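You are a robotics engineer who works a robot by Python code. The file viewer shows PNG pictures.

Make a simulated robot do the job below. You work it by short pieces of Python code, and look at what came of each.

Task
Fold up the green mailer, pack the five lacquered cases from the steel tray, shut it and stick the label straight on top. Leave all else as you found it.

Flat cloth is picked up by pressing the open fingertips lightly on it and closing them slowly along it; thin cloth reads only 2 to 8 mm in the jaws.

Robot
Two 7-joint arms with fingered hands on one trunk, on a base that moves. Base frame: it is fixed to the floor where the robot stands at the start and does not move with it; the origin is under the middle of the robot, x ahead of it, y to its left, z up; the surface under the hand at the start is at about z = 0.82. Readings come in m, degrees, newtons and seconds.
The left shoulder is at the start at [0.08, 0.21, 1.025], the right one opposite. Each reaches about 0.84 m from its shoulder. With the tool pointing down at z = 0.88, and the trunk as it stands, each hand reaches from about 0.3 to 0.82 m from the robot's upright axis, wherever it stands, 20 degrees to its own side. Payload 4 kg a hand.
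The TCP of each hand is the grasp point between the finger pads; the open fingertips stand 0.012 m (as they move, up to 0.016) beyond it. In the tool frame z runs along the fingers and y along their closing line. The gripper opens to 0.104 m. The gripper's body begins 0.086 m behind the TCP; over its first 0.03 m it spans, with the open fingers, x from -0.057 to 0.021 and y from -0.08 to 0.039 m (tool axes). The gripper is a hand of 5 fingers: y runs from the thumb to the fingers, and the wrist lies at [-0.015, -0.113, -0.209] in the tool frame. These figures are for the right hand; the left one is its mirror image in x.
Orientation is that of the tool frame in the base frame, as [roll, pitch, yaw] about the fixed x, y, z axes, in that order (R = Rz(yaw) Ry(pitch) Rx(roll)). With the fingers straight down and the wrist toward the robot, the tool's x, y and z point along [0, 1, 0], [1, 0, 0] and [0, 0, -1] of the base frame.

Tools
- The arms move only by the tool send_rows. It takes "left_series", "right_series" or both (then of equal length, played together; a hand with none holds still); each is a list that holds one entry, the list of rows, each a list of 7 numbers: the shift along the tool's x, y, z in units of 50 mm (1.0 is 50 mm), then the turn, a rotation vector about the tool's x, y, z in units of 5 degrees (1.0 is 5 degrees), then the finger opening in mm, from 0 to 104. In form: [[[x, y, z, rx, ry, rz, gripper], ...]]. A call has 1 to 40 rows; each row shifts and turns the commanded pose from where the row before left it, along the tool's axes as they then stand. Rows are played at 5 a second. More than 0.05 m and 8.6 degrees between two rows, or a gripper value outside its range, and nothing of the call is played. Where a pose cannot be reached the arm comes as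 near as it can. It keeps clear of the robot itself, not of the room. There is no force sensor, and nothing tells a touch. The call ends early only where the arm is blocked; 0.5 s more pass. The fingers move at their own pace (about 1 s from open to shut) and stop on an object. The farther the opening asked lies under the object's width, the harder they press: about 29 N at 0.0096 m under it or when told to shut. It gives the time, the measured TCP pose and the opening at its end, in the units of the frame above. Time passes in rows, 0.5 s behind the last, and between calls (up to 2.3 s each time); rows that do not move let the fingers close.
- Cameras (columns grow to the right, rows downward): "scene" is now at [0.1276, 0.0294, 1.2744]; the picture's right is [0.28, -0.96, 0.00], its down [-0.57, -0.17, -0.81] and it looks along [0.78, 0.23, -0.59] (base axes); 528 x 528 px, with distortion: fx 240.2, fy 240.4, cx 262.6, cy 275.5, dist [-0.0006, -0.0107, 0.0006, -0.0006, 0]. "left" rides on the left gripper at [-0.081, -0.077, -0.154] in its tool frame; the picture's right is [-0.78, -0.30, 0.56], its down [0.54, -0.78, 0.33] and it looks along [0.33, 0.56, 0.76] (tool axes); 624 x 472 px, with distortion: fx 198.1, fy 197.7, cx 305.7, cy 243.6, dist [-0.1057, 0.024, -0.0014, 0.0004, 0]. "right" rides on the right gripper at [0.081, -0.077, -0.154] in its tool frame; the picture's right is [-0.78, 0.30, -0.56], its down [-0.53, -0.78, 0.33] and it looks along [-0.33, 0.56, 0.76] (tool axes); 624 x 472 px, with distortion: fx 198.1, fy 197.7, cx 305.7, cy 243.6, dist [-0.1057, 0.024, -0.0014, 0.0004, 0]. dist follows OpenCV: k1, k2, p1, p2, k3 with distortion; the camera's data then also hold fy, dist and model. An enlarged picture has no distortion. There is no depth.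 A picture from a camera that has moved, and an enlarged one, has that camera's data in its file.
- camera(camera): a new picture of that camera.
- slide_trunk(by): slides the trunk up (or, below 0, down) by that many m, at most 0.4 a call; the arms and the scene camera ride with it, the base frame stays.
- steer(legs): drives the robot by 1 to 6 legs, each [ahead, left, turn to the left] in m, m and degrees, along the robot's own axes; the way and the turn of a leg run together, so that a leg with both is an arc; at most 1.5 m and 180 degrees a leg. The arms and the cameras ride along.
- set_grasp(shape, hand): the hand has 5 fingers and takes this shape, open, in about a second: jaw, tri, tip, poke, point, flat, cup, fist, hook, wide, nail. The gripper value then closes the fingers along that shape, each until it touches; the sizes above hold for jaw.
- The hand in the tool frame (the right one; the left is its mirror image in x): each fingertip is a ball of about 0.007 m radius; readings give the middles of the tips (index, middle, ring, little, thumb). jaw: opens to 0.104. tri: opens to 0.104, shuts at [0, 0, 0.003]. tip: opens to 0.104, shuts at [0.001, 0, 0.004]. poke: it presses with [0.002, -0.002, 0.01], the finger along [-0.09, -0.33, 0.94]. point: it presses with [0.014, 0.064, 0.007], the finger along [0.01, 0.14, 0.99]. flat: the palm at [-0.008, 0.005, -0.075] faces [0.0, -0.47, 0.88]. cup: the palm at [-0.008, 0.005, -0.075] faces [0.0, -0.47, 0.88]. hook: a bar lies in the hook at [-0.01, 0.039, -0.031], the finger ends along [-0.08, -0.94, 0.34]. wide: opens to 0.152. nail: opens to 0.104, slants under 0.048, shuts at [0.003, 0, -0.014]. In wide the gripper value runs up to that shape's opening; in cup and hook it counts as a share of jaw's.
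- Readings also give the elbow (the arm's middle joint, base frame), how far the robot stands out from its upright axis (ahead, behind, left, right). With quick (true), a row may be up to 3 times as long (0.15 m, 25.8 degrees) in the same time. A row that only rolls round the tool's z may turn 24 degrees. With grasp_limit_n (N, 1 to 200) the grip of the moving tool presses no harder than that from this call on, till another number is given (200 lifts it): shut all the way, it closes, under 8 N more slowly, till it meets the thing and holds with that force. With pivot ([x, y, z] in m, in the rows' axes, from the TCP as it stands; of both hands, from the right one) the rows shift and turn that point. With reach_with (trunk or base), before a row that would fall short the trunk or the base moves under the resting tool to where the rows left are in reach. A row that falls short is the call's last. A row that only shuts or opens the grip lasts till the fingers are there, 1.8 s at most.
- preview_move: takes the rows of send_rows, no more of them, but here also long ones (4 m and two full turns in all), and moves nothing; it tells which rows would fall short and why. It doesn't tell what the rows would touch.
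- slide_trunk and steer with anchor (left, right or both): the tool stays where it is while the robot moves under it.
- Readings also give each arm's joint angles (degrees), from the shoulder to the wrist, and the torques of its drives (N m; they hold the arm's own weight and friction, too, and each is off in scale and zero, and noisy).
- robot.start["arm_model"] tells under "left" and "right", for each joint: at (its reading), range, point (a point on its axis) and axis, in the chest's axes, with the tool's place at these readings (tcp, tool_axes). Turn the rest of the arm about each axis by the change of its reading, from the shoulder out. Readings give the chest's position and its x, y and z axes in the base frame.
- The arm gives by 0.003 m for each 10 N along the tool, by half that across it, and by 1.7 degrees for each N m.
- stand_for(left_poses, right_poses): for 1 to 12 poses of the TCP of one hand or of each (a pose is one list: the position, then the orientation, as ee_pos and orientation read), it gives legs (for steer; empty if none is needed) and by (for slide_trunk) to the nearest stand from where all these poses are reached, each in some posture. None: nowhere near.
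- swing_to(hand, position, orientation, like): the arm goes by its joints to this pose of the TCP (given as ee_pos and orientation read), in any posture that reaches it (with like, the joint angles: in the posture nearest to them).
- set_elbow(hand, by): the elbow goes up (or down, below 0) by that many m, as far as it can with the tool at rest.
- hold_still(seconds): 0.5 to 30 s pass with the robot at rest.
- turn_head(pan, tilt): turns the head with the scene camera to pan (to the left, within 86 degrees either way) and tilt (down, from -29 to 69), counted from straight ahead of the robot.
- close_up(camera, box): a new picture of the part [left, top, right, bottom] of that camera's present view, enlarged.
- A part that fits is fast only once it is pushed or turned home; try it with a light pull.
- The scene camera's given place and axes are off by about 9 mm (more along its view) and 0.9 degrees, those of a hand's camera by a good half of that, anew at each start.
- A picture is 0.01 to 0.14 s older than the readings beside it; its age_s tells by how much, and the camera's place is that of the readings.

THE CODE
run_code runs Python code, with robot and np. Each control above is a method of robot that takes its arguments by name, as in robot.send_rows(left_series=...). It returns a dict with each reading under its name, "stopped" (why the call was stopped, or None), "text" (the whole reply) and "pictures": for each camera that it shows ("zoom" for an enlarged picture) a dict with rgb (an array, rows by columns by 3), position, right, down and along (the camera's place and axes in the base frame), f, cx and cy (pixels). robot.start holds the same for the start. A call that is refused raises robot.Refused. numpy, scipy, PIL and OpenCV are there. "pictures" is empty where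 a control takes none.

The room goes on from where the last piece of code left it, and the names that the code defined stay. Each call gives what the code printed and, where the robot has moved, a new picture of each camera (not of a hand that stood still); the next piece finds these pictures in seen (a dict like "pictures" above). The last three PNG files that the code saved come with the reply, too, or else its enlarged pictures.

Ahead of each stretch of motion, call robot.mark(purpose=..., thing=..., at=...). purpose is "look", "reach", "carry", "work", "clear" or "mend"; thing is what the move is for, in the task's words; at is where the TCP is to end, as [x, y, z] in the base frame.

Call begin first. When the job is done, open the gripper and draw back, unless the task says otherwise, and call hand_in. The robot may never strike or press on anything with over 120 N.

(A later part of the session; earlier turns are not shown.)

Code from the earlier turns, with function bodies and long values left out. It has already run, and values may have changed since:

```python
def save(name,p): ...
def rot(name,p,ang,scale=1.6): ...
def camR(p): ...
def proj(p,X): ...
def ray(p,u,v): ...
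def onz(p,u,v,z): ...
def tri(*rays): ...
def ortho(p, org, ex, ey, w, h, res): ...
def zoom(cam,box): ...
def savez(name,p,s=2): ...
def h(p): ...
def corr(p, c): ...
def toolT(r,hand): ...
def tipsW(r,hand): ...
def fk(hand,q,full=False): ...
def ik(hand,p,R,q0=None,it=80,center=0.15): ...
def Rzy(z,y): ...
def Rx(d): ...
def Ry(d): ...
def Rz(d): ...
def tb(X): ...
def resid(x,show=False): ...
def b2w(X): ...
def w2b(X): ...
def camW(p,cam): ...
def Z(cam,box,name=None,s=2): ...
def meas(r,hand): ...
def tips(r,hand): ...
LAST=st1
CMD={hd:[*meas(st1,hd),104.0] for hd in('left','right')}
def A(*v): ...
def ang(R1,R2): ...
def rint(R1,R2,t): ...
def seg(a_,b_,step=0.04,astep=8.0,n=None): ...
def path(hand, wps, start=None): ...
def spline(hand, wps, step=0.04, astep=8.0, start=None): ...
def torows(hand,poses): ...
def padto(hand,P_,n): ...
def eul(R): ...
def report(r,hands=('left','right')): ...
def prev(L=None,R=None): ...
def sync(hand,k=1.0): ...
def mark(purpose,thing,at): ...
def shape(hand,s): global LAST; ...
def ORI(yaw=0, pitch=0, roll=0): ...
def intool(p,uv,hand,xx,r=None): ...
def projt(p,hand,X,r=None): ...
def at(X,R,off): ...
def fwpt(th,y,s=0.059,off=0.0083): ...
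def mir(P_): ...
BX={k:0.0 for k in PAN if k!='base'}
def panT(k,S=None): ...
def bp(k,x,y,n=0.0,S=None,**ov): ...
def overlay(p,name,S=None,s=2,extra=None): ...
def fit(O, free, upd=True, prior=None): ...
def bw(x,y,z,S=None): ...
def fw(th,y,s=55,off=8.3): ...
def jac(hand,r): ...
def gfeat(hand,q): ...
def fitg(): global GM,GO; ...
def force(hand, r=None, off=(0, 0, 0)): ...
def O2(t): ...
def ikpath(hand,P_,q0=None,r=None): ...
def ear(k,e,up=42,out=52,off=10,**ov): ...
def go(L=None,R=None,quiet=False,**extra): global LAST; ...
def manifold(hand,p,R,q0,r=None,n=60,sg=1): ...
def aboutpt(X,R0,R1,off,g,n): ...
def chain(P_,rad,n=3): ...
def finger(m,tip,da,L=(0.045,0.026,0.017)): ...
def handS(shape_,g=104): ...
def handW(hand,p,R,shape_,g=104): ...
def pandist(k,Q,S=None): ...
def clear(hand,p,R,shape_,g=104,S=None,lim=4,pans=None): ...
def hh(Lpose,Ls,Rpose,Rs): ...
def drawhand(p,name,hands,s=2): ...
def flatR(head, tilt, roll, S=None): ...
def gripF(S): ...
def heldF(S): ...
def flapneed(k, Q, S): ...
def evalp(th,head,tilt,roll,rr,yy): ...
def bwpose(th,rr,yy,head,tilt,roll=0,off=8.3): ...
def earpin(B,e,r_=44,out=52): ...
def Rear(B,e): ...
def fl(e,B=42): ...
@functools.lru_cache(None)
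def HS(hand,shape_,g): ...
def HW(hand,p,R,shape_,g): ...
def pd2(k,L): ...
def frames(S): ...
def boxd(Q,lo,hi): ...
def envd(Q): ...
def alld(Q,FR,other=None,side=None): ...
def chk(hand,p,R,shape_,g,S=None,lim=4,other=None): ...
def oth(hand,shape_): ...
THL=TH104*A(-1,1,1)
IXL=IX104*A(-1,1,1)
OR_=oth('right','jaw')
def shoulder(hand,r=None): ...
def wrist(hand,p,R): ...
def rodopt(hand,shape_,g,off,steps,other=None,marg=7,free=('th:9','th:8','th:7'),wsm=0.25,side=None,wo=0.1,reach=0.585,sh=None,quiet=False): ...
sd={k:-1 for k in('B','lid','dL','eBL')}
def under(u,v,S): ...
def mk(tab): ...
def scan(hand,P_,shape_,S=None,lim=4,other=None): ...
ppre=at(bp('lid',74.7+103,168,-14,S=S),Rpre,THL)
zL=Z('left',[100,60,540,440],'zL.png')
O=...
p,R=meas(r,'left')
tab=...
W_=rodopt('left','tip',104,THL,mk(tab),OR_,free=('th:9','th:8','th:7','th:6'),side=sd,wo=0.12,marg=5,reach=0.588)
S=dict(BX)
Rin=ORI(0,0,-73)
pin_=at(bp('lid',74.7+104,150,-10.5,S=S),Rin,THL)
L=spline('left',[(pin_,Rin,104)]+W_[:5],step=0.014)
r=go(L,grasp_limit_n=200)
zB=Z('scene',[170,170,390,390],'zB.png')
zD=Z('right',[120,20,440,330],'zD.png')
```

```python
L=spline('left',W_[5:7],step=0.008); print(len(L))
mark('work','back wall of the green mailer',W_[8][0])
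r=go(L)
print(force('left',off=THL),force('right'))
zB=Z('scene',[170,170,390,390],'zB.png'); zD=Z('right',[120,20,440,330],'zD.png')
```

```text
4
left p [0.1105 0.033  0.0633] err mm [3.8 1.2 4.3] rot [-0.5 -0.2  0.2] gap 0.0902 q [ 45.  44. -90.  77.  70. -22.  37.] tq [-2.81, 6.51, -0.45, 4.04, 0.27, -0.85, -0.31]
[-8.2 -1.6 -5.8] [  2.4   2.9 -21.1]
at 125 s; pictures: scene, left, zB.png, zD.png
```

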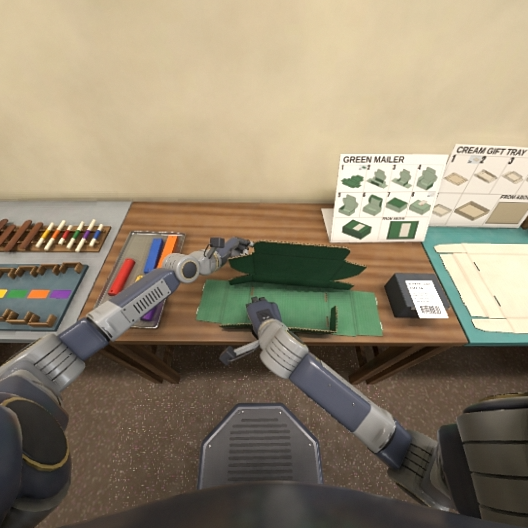

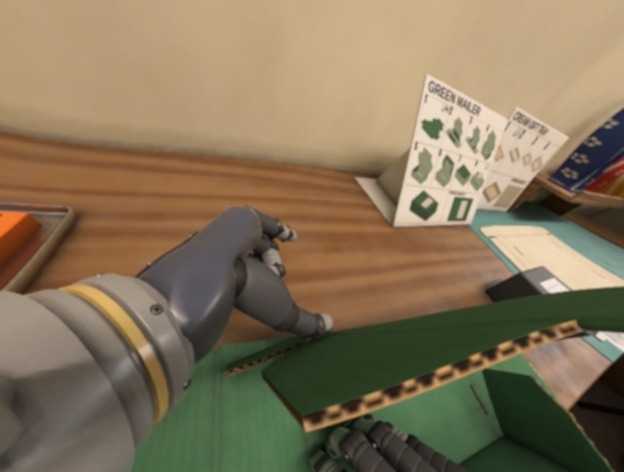

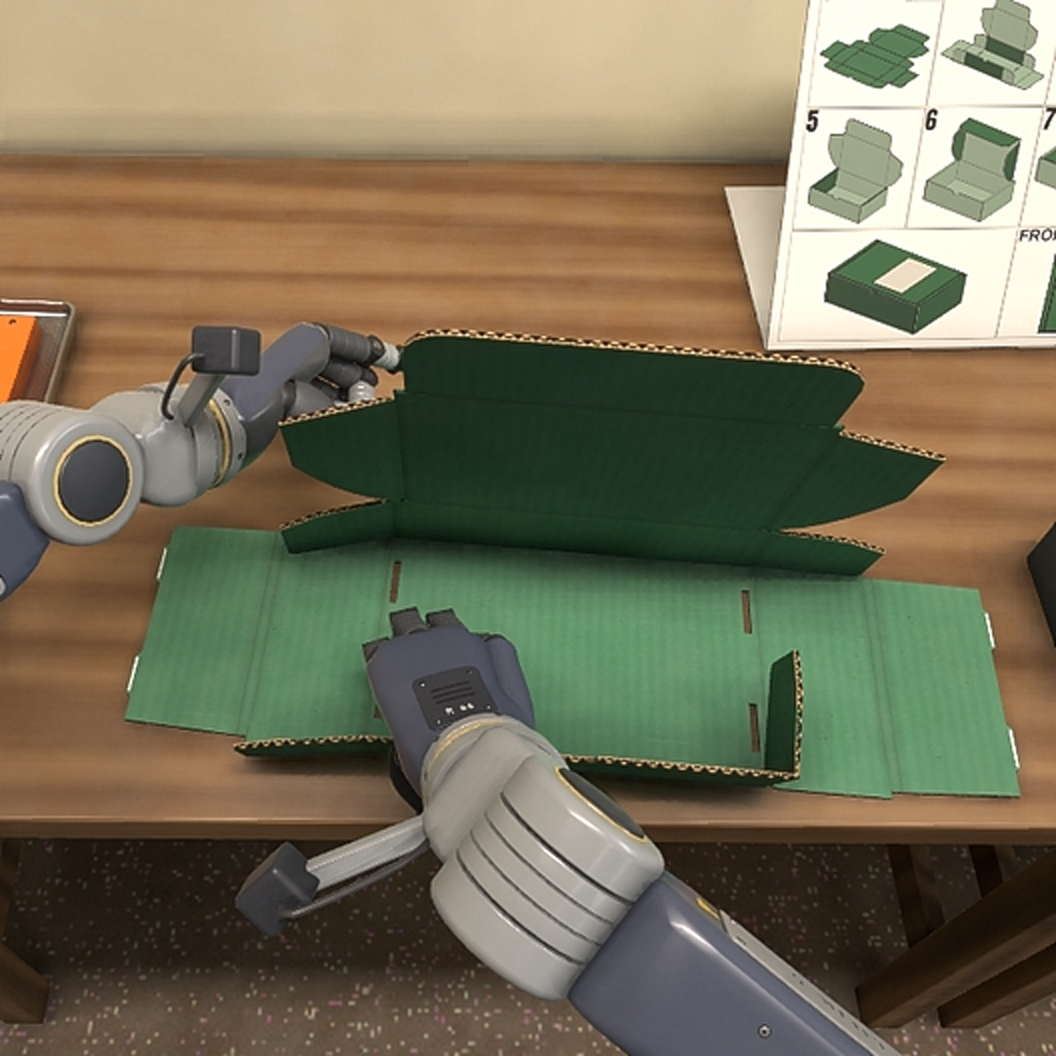

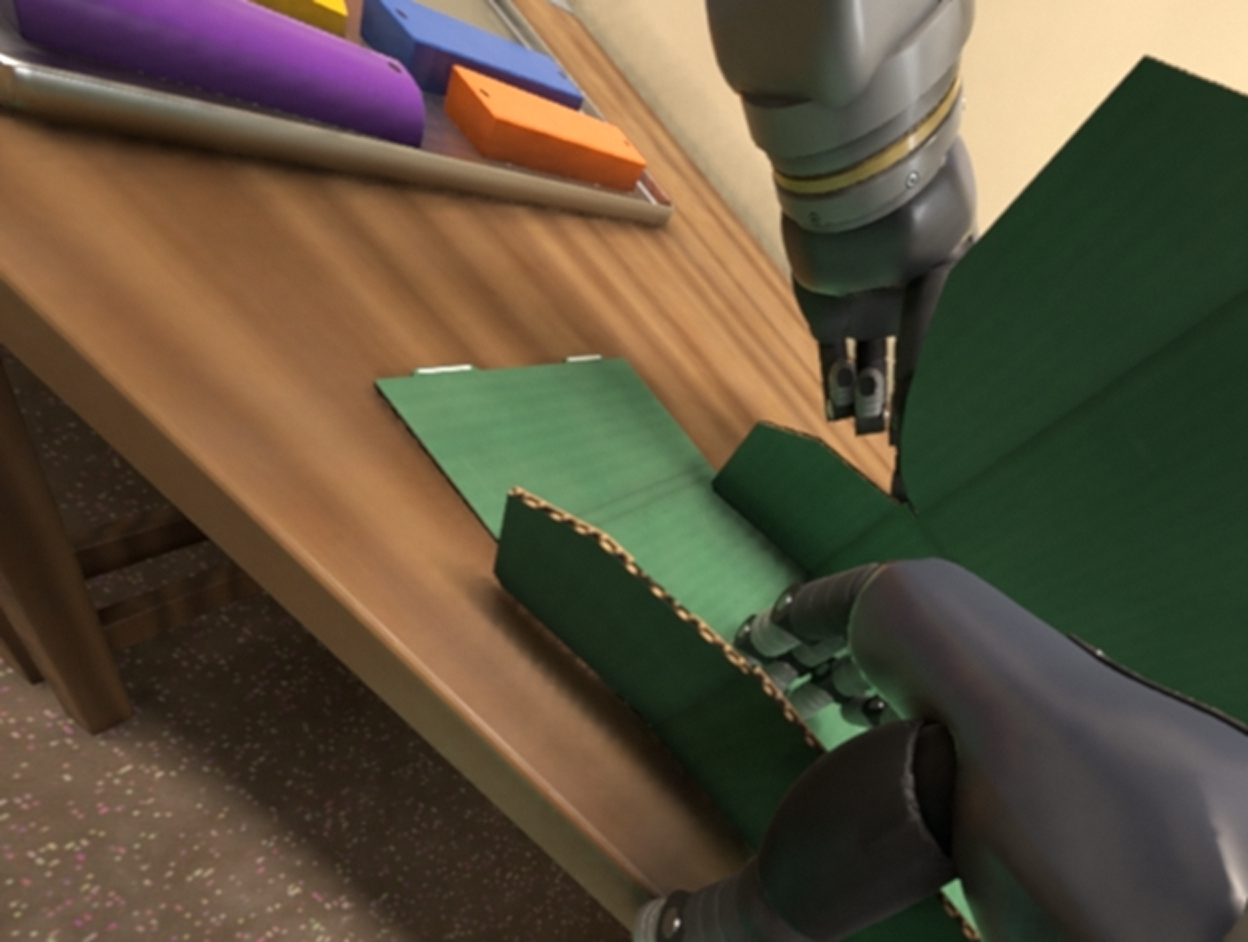

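```python
BX.update(B=110,eBL=15,lid=0)
O=[(zB,(125,720),'iL',(-68.4,261)),(zB,(174,527),'iL',(68.4,261)),(zB,(1020,796),'iR',(-68.4,-261)),(zB,(979,589),'iR',(68.4,-261)),
(zB,(279,426),'dL',(261.5,167)),(zB,(946,457),'dR',(261.5,-167)),(zB,(403,391),'tuck',(289.5,102.5)),(zB,(835,427),'tuck',(289.5,-102.5)),(zB,(281,528),'eBL',(126.5,185)),(zB,(290,553),'eBL',(79,184)),
(zB,(884,550),'eBR',(126.5,-185)),(zB,(863,576),'eBR',(79,-184)),(zB,(392,501),'B',(144.5,112)),(zB,(773,531),'B',(144.5,-112)),(zB,(393,538),'base',(74.7,116)),(zB,(754,567),'base',(74.7,-116)),
(zD,(376,381),'iL',(-68.4,261)),(zD,(625,359),'iL',(68.4,261)),(zD,(915,512),'B',(144.5,110)),(zD,(762,422),'eBL',(126.5,185)),(zD,(712,487),'eBL',(79,184)),(zD,(1147,57),'dL',(261.5,167))]
fit(O,['x','y','z','yaw','ry','B','lid','eBL','eBR','dL','dR','sL'])
tp=tips(r,'left')[4]; Rb,tb=panT('B'); print((tp-tb)@Rb*1000)
print(bp('eBL',79,184,1.25)*1000)
overlay(zB,'o1.png'); overlay(zD,'o2.png')
```

```text
{'x': -16.8, 'y': -64.0, 'z': 3.1, 'yaw': -5.8, 'ry': -0.0, 'B': 104.0, 'lid': -0.6, 'eBL': 14.4, 'eBR': 1.6, 'dL': 9.5, 'dR': -0.5, 'sL': 0.7} res mm [0.3 0.8 1.3 1.6 0.4 0.5 1.  1.5 0.4 1.5 2.3 2.8 3.2 1.  2.  2.1 0.3 0.8 0.9 1.1 0.3 2.3]
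[134.4606 100.0208  -9.4831]
[ 57.2182 110.9188   2.8497]
at 125 s; pictures: o1.png, o2.png
```

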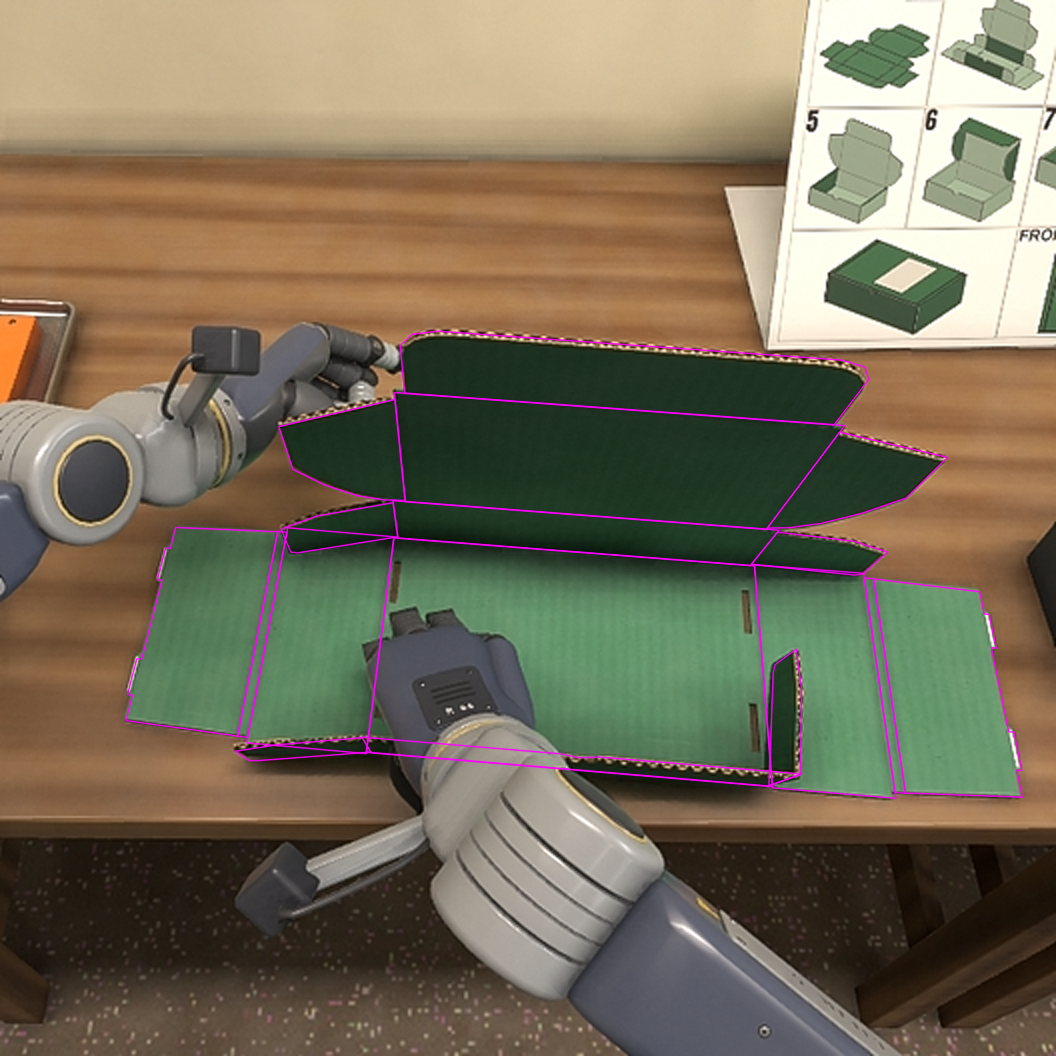

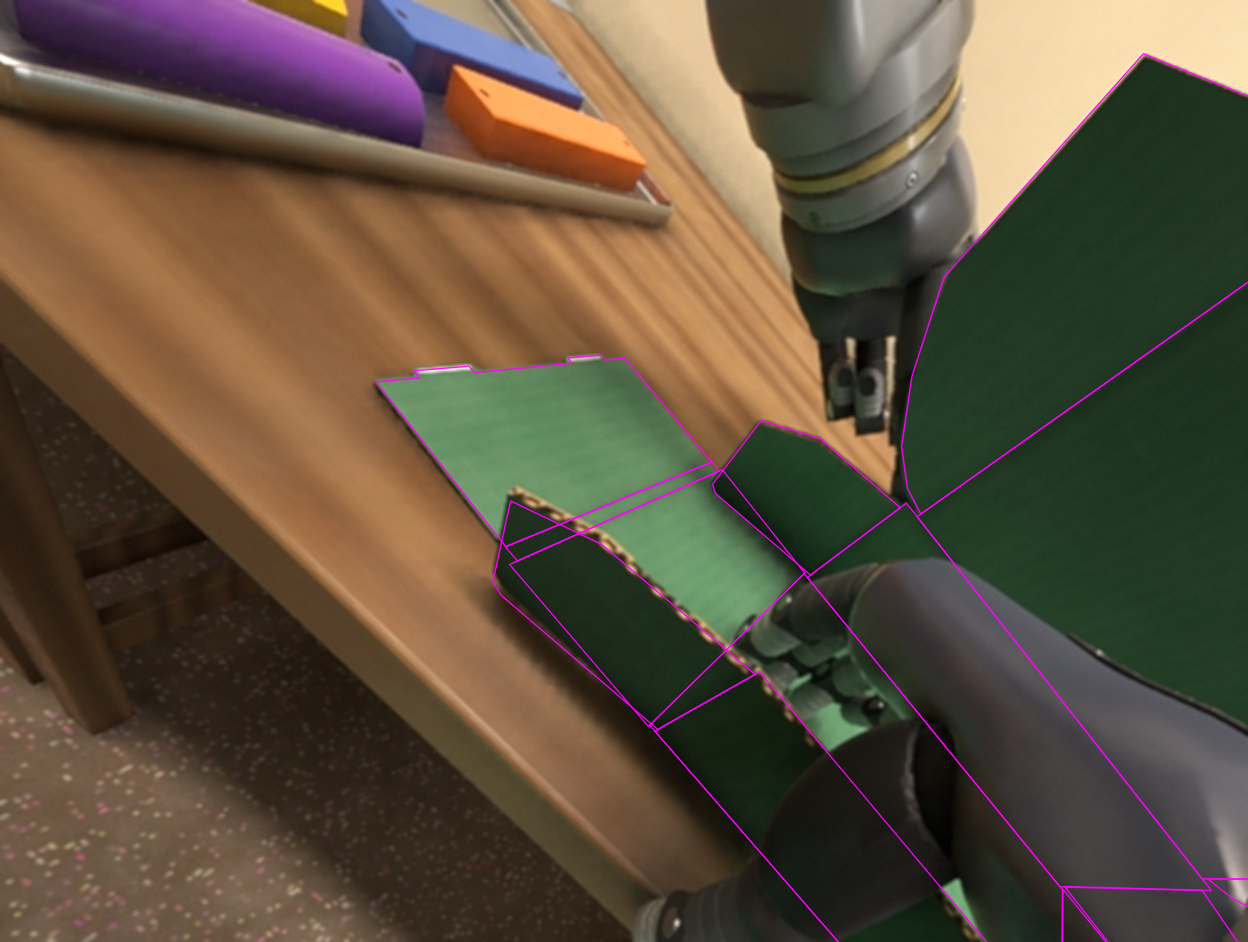

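```python
p0,R0,_=CMD['left']; ex_=Rz(BX['yaw'])@A(1,0,0)
L=path('left',[(p0-0.014*ex_+A(0,0,0.004),R0,104,0.005)]); print(len(L))
r=go(L)
print(force('left',off=THL),force('right'))
zB=Z('scene',[170,170,390,390],'zB.png'); zD=Z('right',[120,20,440,330],'zD.png')
```

```text
3
left p [0.0964 0.0337 0.0651] err mm [3.6 0.4 2.1] rot [-0.4 -0.3  0.2] gap 0.0889 q [ 48.  42. -90.  81.  65. -24.  40.] tq [-1.83, 5.81, 0.03, 5.26, 0.46, -0.57, -0.13]
[-9.6  0.1 -2.5] [  4.6   3.3 -24.6]
at 128 s; pictures: scene, left, zB.png, zD.png
```

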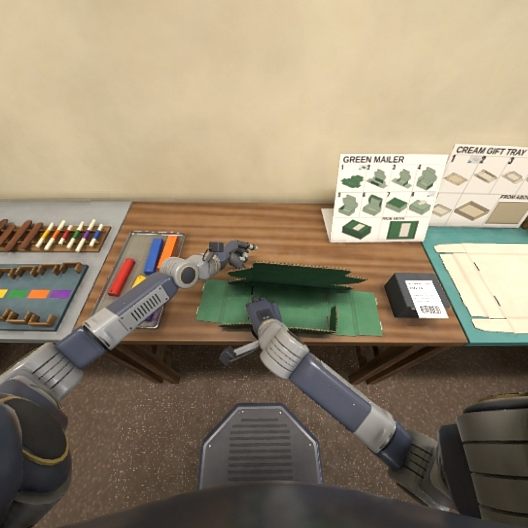

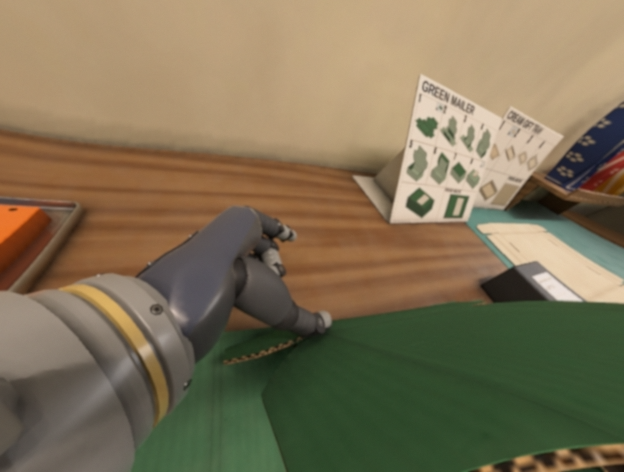

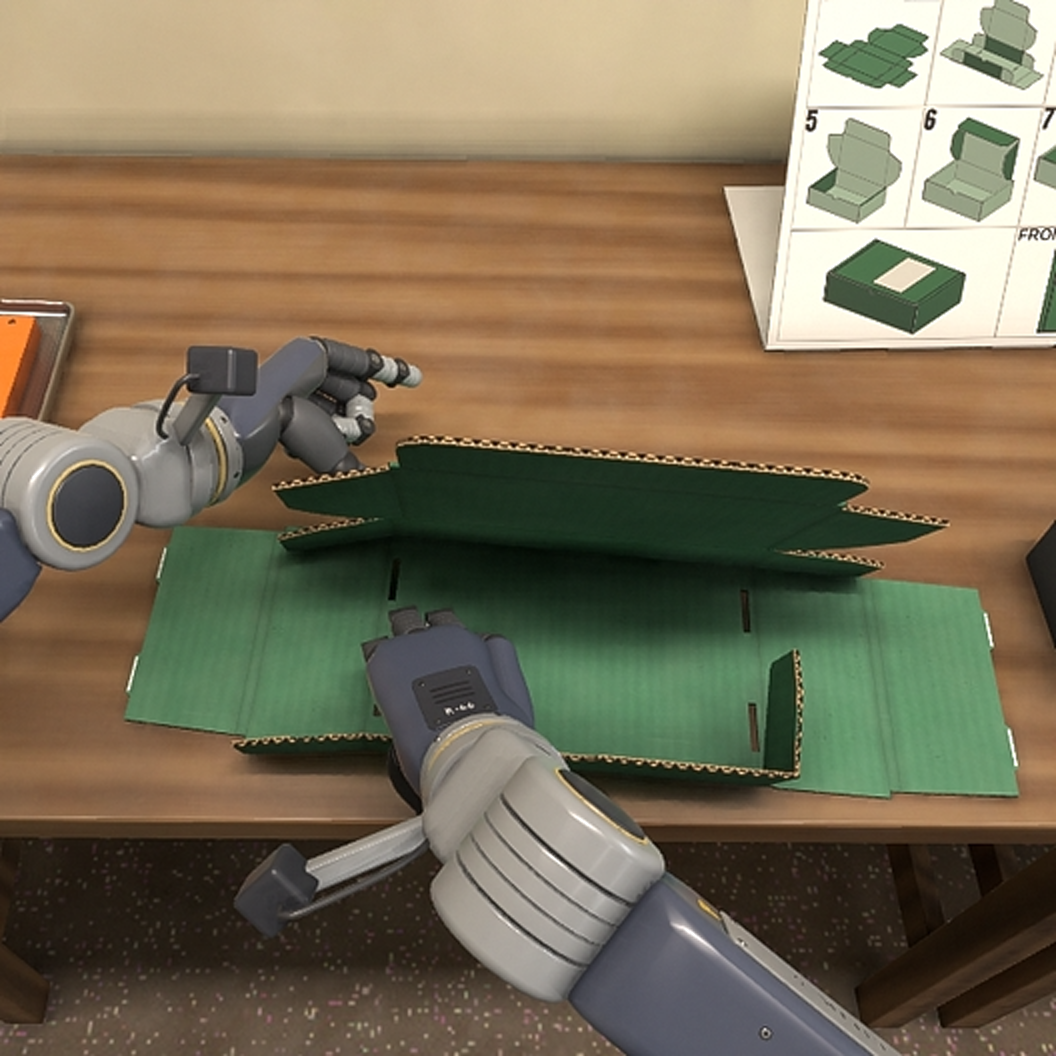

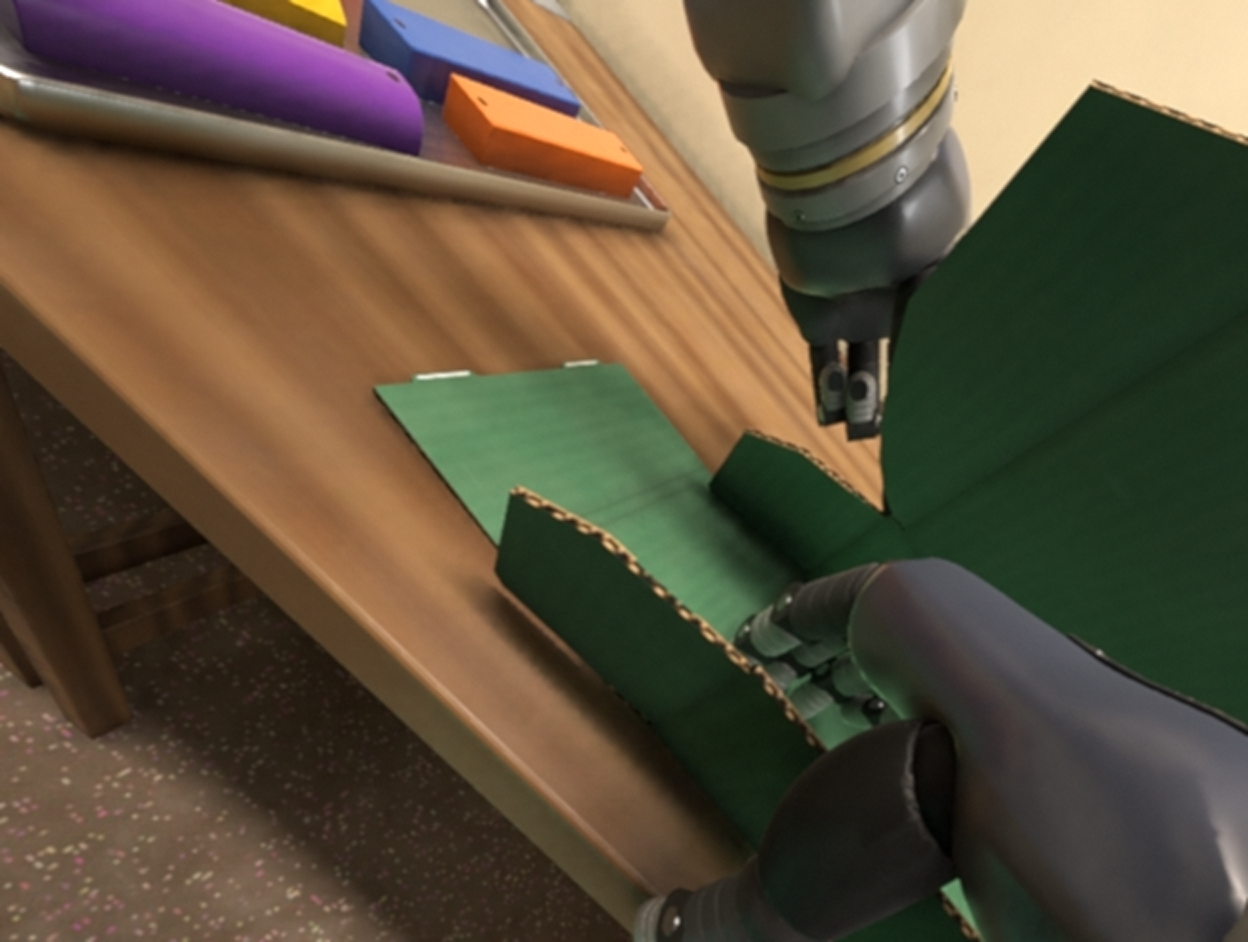

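```python
def inpan(k,X,S=None):
    Rb,tb=panT(k,S); return ((X-tb)@Rb*1000).round(1)
BX.update(B=116)
O=[(zB,(125,720),'iL',(-68.4,261)),(zB,(174,527),'iL',(68.4,261)),(zB,(1018,796),'iR',(-68.4,-261)),(zB,(977,589),'iR',(68.4,-261)),
(zB,(272,487),'dL',(261.5,167)),(zB,(949,524),'dR',(261.5,-167)),(zB,(278,538),'eBL',(126.5,185)),(zB,(288,551),'eBL',(79,184)),
(zB,(884,566),'eBR',(126.5,-185)),(zB,(392,535),'base',(74.7,116)),
(zD,(374,386),'iL',(-68.4,261)),(zD,(622,363),'iL',(68.4,261)),(zD,(898,523),'B',(144.5,110)),(zD,(748,431),'eBL',(126.5,185)),(zD,(709,488),'eBL',(79,184)),(zD,(1094,81),'dL',(261.5,167))]
fit(O,['x','y','z','yaw','ry','rx','B','eBL','dL','sL'])
print(inpan('B',tips(r,'left')[4]))
p0,R0,_=CMD['left']
L=path('left',[(p0-0.013*ex_+A(0,0,-0.005),ORI(0,0,-51),104,0.005)]); print(len(L))
r=go(L)
print(force('left',off=THL),force('right'))
zB=Z('scene',[170,170,390,390],'zB.png'); zD=Z('right',[120,20,440,330],'zD.png')
```

```text
{'x': -16.2, 'y': -63.4, 'z': 4.9, 'yaw': -5.7, 'ry': -0.0, 'rx': 0.8, 'B': 114.7, 'eBL': 13.6, 'dL': 9.3, 'sL': -1.2} res mm [0.9 0.8 0.6 1.5 0.1 1.2 0.7 1.9 0.9 1.5 0.6 1.2 1.2 1.1 0.1 0.7]
[135.1 100.3  -9.6]
3
left p [0.0796 0.0344 0.06  ] err mm [-0.2 -0.2  2. ] rot [-0.7  0.1 -0.2] gap 0.09 q [ 51.  40. -92.  84.  60. -25.  41.] tq [-0.45, 7.51, 1.96, 3.72, 0.12, 0.41, -0.17]
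[-2.8  0.9 -3.1] [  4.6   2.  -18.3]
at 132 s; pictures: scene, right, left, zB.png, zD.png
```

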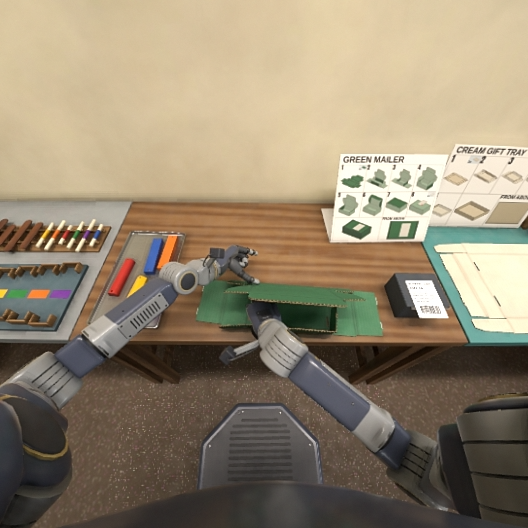

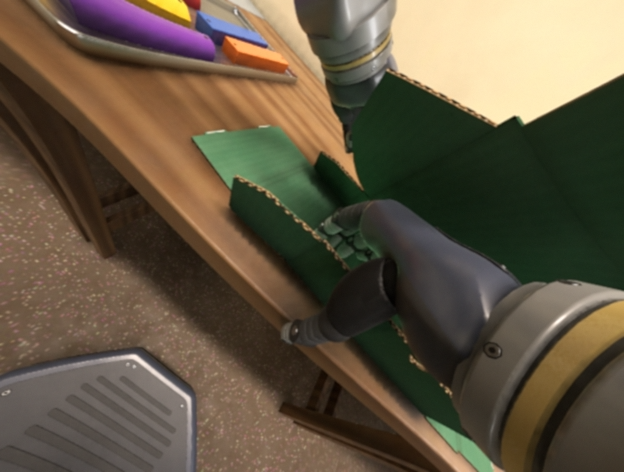

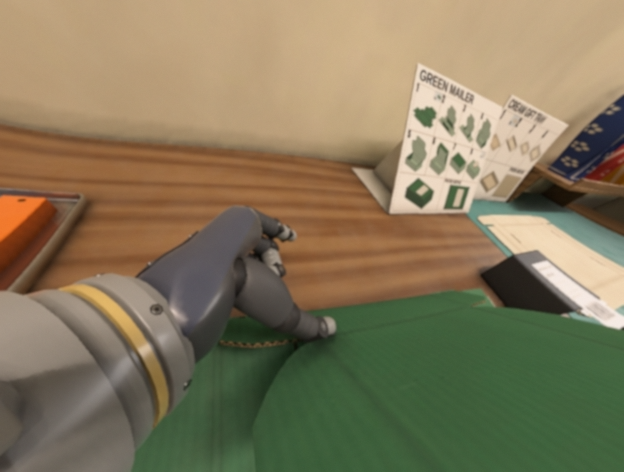

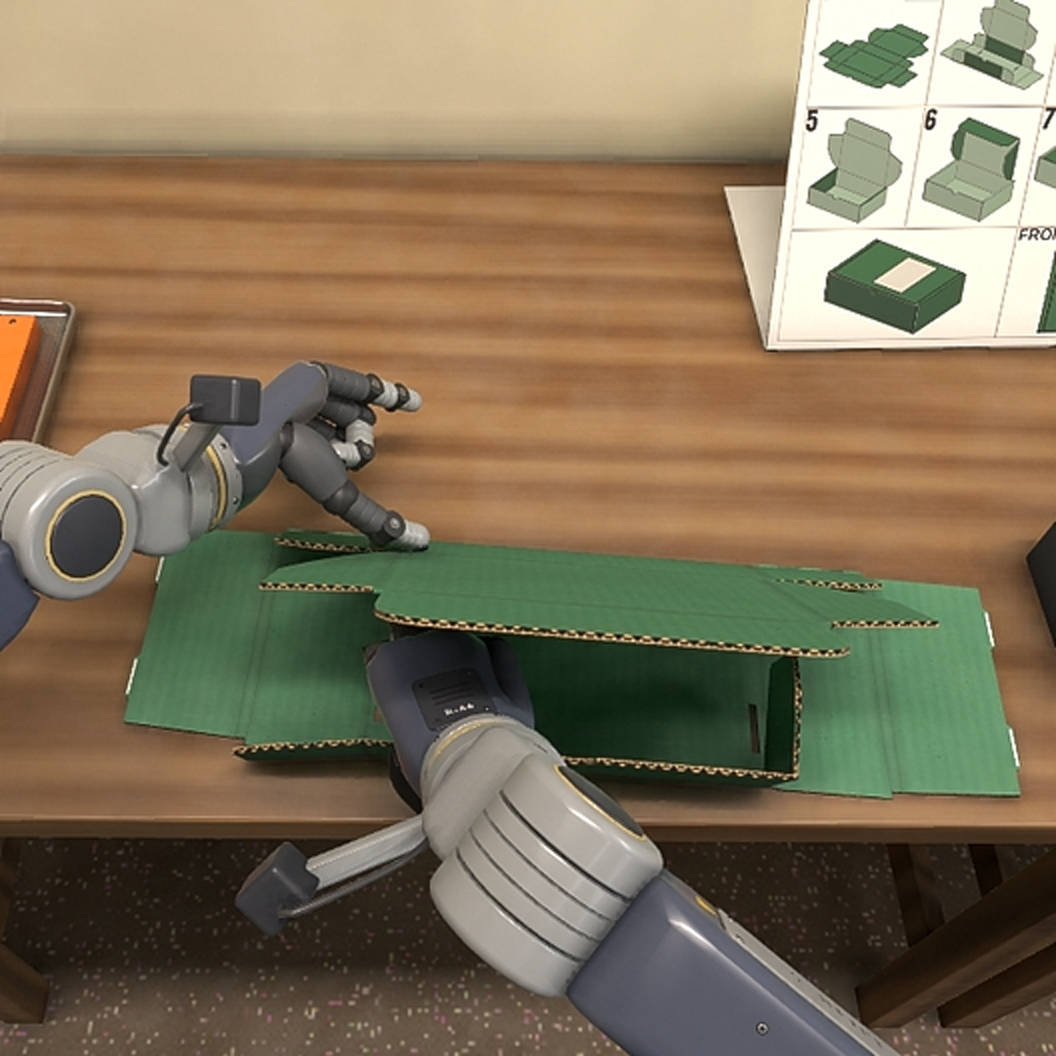

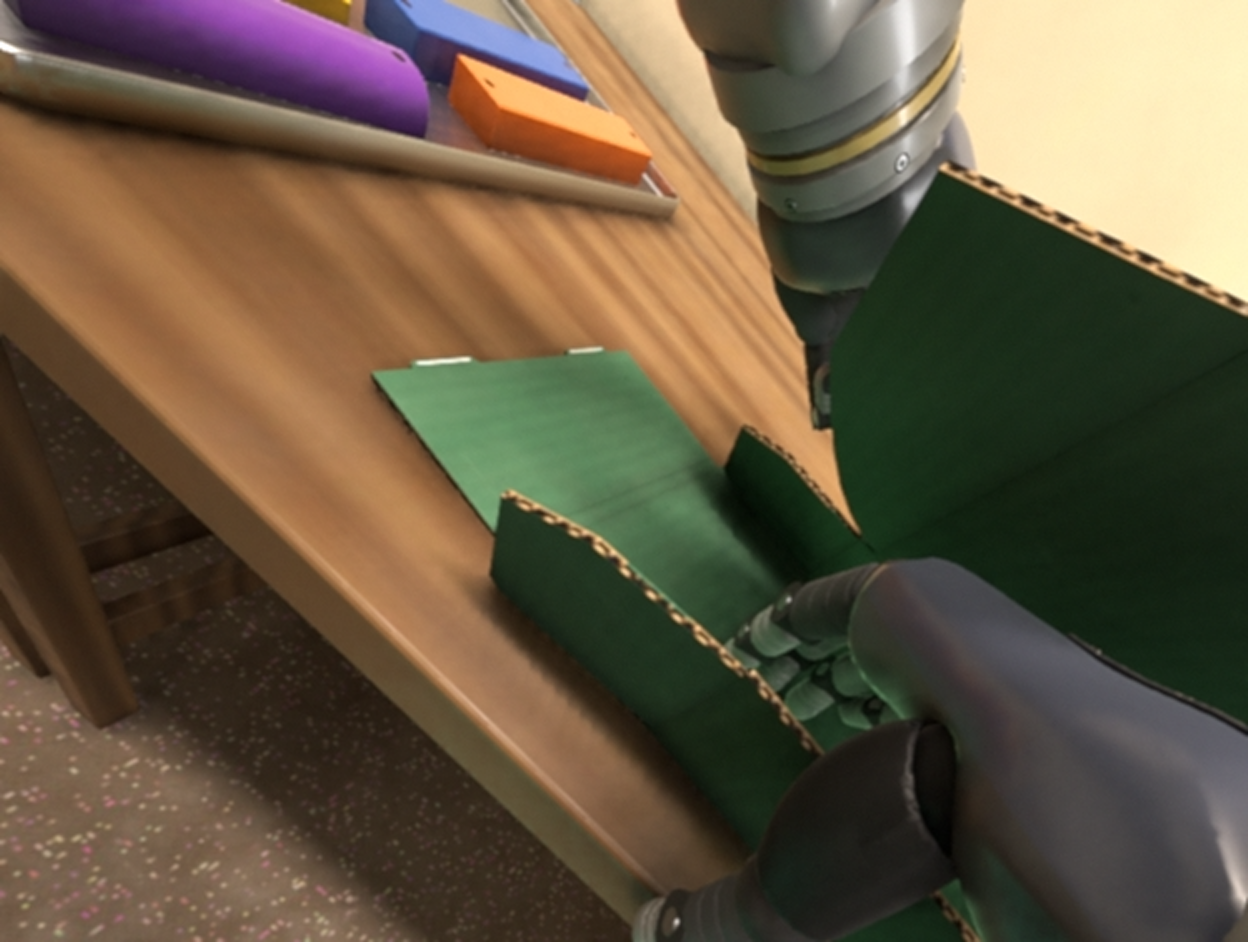

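```python
BX.update(B=130,eBL=0,z=2,rx=0,ry=0,sL=2)
O=[(zB,(124,721),'iL',(-68.4,261)),(zB,(1019,796),'iR',(-68.4,-261)),(zB,(978,589),'iR',(68.4,-261)),
(zB,(260,586),'dL',(261.5,167)),(zB,(938,623),'dR',(261.5,-167)),(zB,(275,540),'eBL',(126.5,185)),(zB,(881,587),'eBR',(126.5,-185)),(zB,(600,635),'tuck',(353.5,0),(353.5,10)),
(zD,(373,373),'iL',(-68.4,261)),(zD,(628,352),'iL',(68.4,261)),(zD,(873,548),'B',(144.5,110)),(zD,(746,426),'eBL',(126.5,185)),(zD,(945,166),'dL',(261.5,167))]
fit(O,['x','y','yaw','B','lid','eBL','dL','sL'])
print(inpan('B',tips(r,'left')[4]),[inpan('base',t) for t in tips(r,'right')])
report(r)
for th in(135,140,145):
    print(th,chk('right',*meas(LAST,'right'),'jaw',84,dict(BX,B=th),6))
```

```text
{'x': -17.4, 'y': -62.6, 'yaw': -5.5, 'B': 129.3, 'lid': -0.2, 'eBL': 0.5, 'dL': 6.4, 'sL': 1.2} res mm [1.2 0.6 2.3 0.3 0.9 1.2 1.1 0.2 2.1 0.6 0.6 1.  1.1]
[145.2  96.7  -9.1] [array([-30.3, 110.7,   8. ]), array([-21. ,  96.6,   8. ]), array([-19.3,  78.6,  10.3]), array([-15.3,  64.6,  26.6]), array([-119.5,   71.3,   -4.2])]
left p [0.0796 0.0344 0.06  ] err mm [-0.2 -0.2  2. ] rot [-0.7  0.1 -0.2] gap 0.09 q [ 51.  40. -92.  84.  60. -25.  41.] tq [-0.45, 7.51, 1.96, 3.72, 0.12, 0.41, -0.17]
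right p [-0.0829  0.0317  0.0073] err mm [ 0.8  0.9 10.3] rot [ 0.7 -1.9  0.3] gap 0.0847 q [-84.  -9.  33. 107. -22. -65.  40.] tq [1.74, 1.2, 2.85, -0.53, 0.44, -0.81, -0.16]
135 f1:9-base -1 th:1-F -1 palm:6-lid 5 f0:9-sL 3 th:9-table -3
140 f1:9-base -1 th:1-F -1 palm:6-lid -9 palm:0-dL 5 wrist:1-tuck -10 f0:9-sL 3 th:9-table -3
145 f1:9-base -1 th:1-F -1 palm:7-lid -19 f0:0-dL -4 wrist:1-tuck -31 f0:9-sL 3 th:9-table -3
at 132 s; pictures: none, as the robot has not moved
```

```python
def thB(th,rr,v,o,off=8.8): 
    R=ORI(*o); return (at(bp('B',74.7+rr,v,-off,B=th),R,THL),R,104)
L=spline('left',[thB(139,63,98,(0,0,-50),6),thB(146,60,99,(0,0,-49),5)],step=0.005); print(len(L),L[-1][0])
r=go(L)
print(force('left',off=THL),force('right'))
zB=Z('scene',[170,170,390,390],'zB.png'); zD=Z('right',[120,20,440,330],'zD.png')
print(inpan('base',tips(r,'left')[4]))
```

```text
4 [0.079  0.0344 0.0413]
left p [0.0806 0.0366 0.0465] err mm [1.6 2.2 5.2] rot [-0.3  0.2  0.2] gap 0.09 q [ 50.  40. -92.  82.  57. -25.  44.] tq [-0.97, 6.07, 0.29, 1.99, -0.46, -0.53, -0.53]
[-3.7  0.3 -8.8] [  0.5   0.7 -18.6]
[37.2 99.4 46.4]
at 136 s; pictures: scene, left, zB.png, zD.png
```

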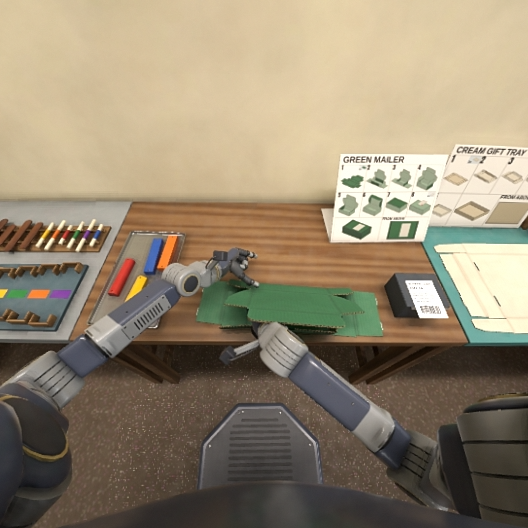

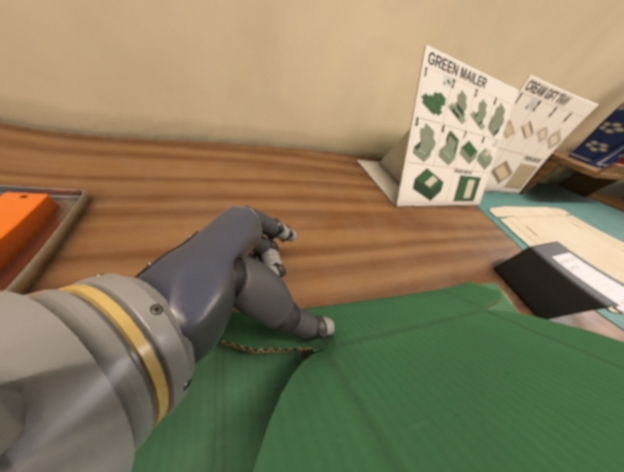

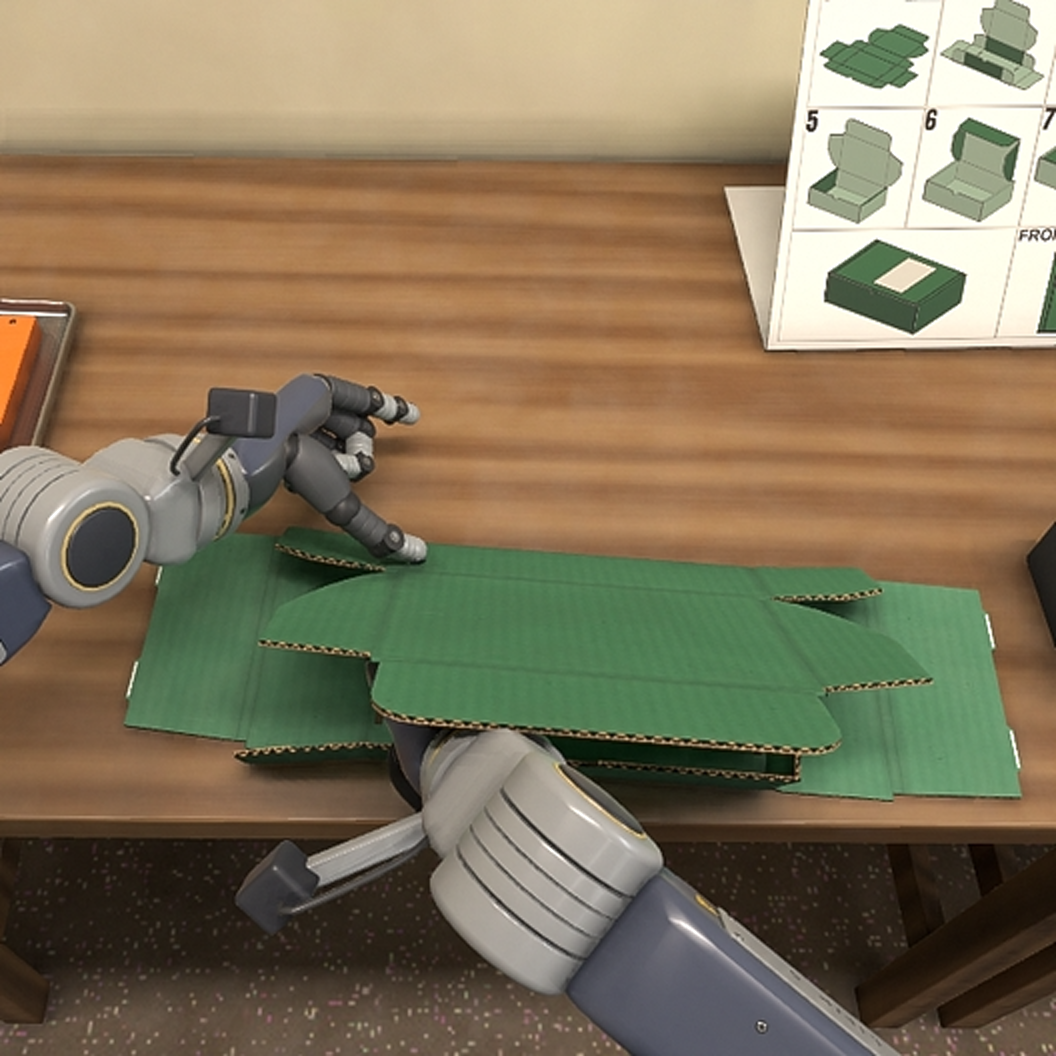

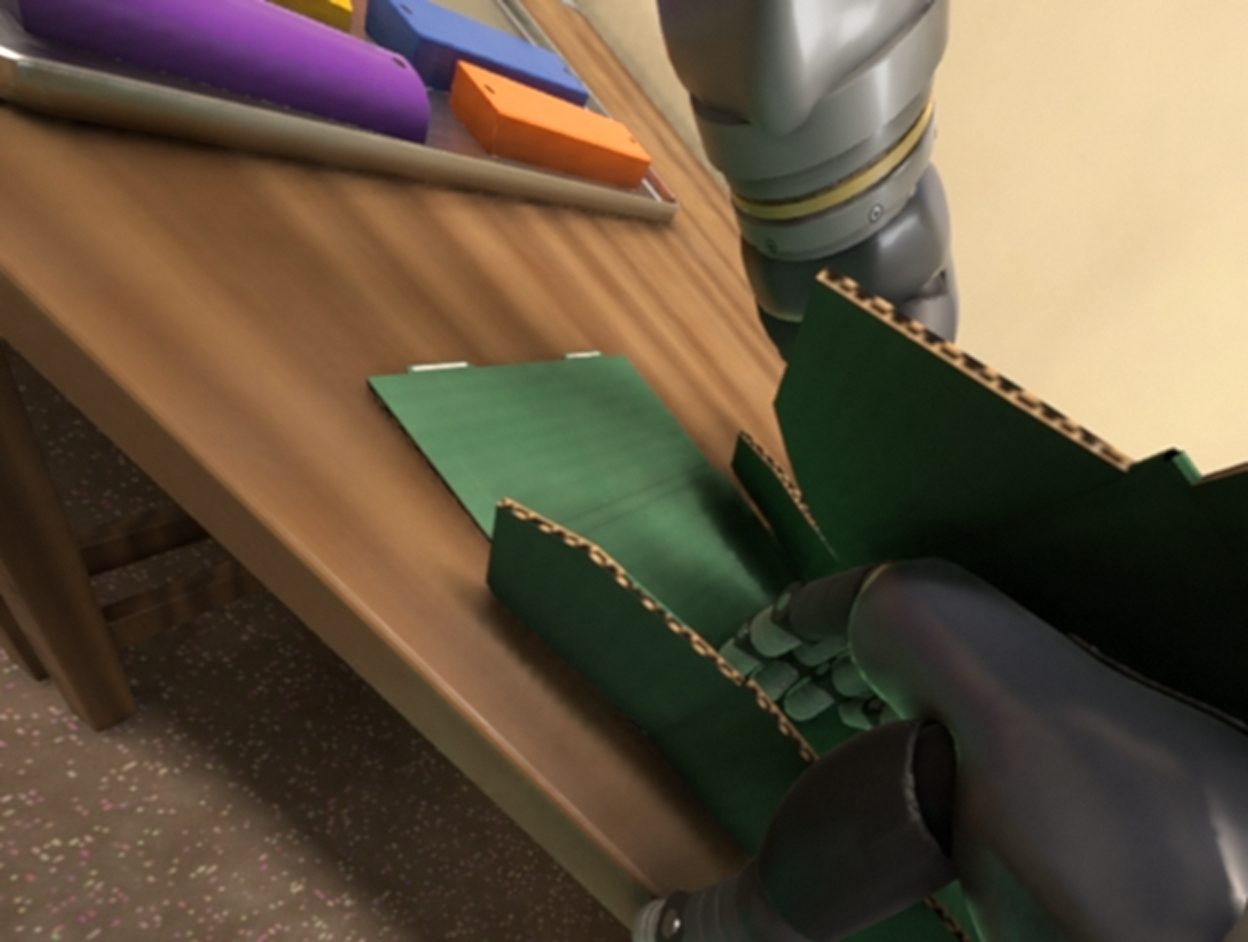

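```python
BX.update(B=138,lid=-3)
O=[(zB,(124,725),'iL',(-68.4,261)),(zB,(1021,797),'iR',(-68.4,-261)),(zB,(978,590),'iR',(68.4,-261)),
(zB,(258,642),'dL',(261.5,167)),(zB,(932,680),'dR',(261.5,-167)),(zB,(275,545),'eBL',(126.5,185)),(zB,(882,591),'eBR',(126.5,-185)),(zB,(775,599),'B',(144.5,-111)),(zB,(384,570),'B',(144.5,111)),
(zD,(368,378),'iL',(-68.4,261)),(zD,(624,357),'iL',(68.4,261)),(zD,(742,432),'eBL',(126.5,185)),(zD,(820,273),'dL',(261.5,167))]
fit(O,['x','y','yaw','B','lid','eBL','eBR','dL','sL'])
OR_=oth('right','jaw')
def earsteps(k,es,os,S0,up=(42,30,56,.2),out=(52,36,62,.2),off=8.8):
    st=[]
    for e,o in zip(es,os):
        S=dict(S0,**{k:e}); sx=-1 if k[1]=='F' else 1; sy=1 if k[2]=='L' else -1
        st.append(dict(n=e,S=S,pt=(lambda u,v,S=S,sx=sx,sy=sy:bp(k,sx*(74.7+u),sy*(115+v),-off,S=S)),u=up,v=out,o=o))
    return st
S0=dict(BX,B=66,lid=-3,dL=5); es=[-10,20,50,80,110,130,150]
BEAK=('f0:9','f0:8','f0:7','th:9','th:8','th:7')
for nm,g,off,free,os in[('thumb',104,THL,('th:9','th:8'),[(0,0,-45)]*7),('beak',0,A(0,-0.008,0.003),BEAK,[(0,0,-45)]*7),('index',104,IXL,('f0:9','f0:8'),[(-60,20,-20)]*7),('index',40,A(0,0.027,0.0035),('f0:9','f0:8'),[(-60,20,-20)]*7)]:
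    print(nm,g)
    W_=rodopt('left','tip',g,off,earsteps('eBL',es,os,S0),OR_,free=free,side={'eBL':-1},wo=0.05,marg=7,wsm=0.4)
```

```text
{'x': -19.0, 'y': -62.9, 'yaw': -5.4, 'B': 136.6, 'lid': 1.8, 'eBL': -5.1, 'eBR': -3.7, 'dL': 5.6, 'sL': 2.0} res mm [0.9 0.7 2.1 0.5 1.1 0.5 0.4 5.9 4.5 0.9 0.9 0.6 2.2]
thumb 104
-10 [ 53.  57. -11. -19. -43.] [0.163 0.072 0.03 ] reach 0.585 c4 | th:9-eBL -1
20 [ 42.  52. -10. -20. -45.] [0.132 0.072 0.032] reach 0.561 c1 | th:9-eBL -1
50 [ 42.  52.  -9. -17. -45.] [0.111 0.066 0.044] reach 0.521 c1 | th:9-eBL -1
80 [ 42.  52.  -5. -13. -47.] [0.097 0.052 0.054] reach 0.481 c1 | th:9-eBL -0
110 [ 40.  49.   2. -12. -58.] [0.096 0.032 0.054] reach 0.477 c2 | th:9-eBL 0
130 [ 40.  49.   6. -10. -64.] [0.1   0.02  0.053] reach 0.476 c1 | th:9-eBL 0
150 [ 41.  50.  14.  -2. -66.] [0.107 0.021 0.054] reach 0.449 c2 | th:9-eBL 0
beak 0
-10 [ 52.  57. -16. -29. -41.] [0.117 0.092 0.041] reach 0.585 c4 | th:8-eBL -1
20 [ 46.  54. -17. -30. -45.] [0.088 0.094 0.047] reach 0.569 c2 | th:9-eBL -0
50 [ 42.  52. -14. -25. -45.] [0.064 0.083 0.054] reach 0.521 c1 | th:9-eBL 0
80 [ 42.  53.  -5. -17. -44.] [0.048 0.065 0.061] reach 0.444 c2 | f0:9-eBL -1
110 [ 42.  52.  10.  -2. -44.] [0.043 0.041 0.063] reach 0.366 c4 | f0:9-eBL -2
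130 [ 42.  52.  21.   7. -45.] [0.046 0.026 0.062] reach 0.358 c3 | f0:9-eBL -2
150 [ 45.  41.  17.  16. -63.] [0.061 0.02  0.057] reach 0.398 c14 | f0:9-eBL -5
index 104
-10 [ 56.  62. -60.  -4. -38.] [0.088 0.152 0.05 ] reach 0.585 c8 | f0:9-eBL 2
20 [ 42.  52. -57.  -2. -51.] [0.052 0.146 0.046] reach 0.585 c6 | f0:9-eBL 1
50 [ 42.  52. -57.   2. -50.] [0.026 0.135 0.054] reach 0.547 c2 | f0:9-eBL 1
80 [ 42.  52. -58.   5. -45.] [0.009 0.113 0.058] reach 0.509 c1 | f0:9-eBL -0
110 [ 42.  52. -57.  10. -42.] [0.001 0.084 0.056] reach 0.479 c1 | f0:9-eBL -0
130 [ 42.  52. -55.  15. -38.] [0.001 0.063 0.049] reach 0.456 c1 | f0:9-eBL -1
150 [ 42.  52. -51.  20. -33.] [0.008 0.043 0.039] reach 0.438 c1 | f0:9-eBL -0
index 40
-10 [ 42.  52. -32. -38. -24.] [0.092 0.108 0.051] reach 0.585 c7 | f0:9-eBL 0
20 [ 42.  52. -29. -38. -34.] [0.068 0.114 0.06 ] reach 0.576 c8 | f0:9-eBL -0
50 [ 42.  52. -25. -28. -46.] [0.04  0.105 0.065] reach 0.531 c9 | f0:9-eBL -0
80 [ 42.  52. -22. -14. -51.] [0.019 0.082 0.067] reach 0.473 c7 | f0:9-eBL -0
110 [ 43.  51. -22.  -2. -53.] [0.013 0.051 0.065] reach 0.434 c6 | f0:9-eBL 0
130 [ 42.  52. -21.  10. -50.] [0.014 0.029 0.058] reach 0.404 c5 | f0:9-eBL 0
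150 [ 42.  52. -21.  20. -46.] [0.023 0.011 0.05 ] reach 0.394 c4 | f0:9-eBL 0
at 136 s; pictures: none, as the robot has not moved
```

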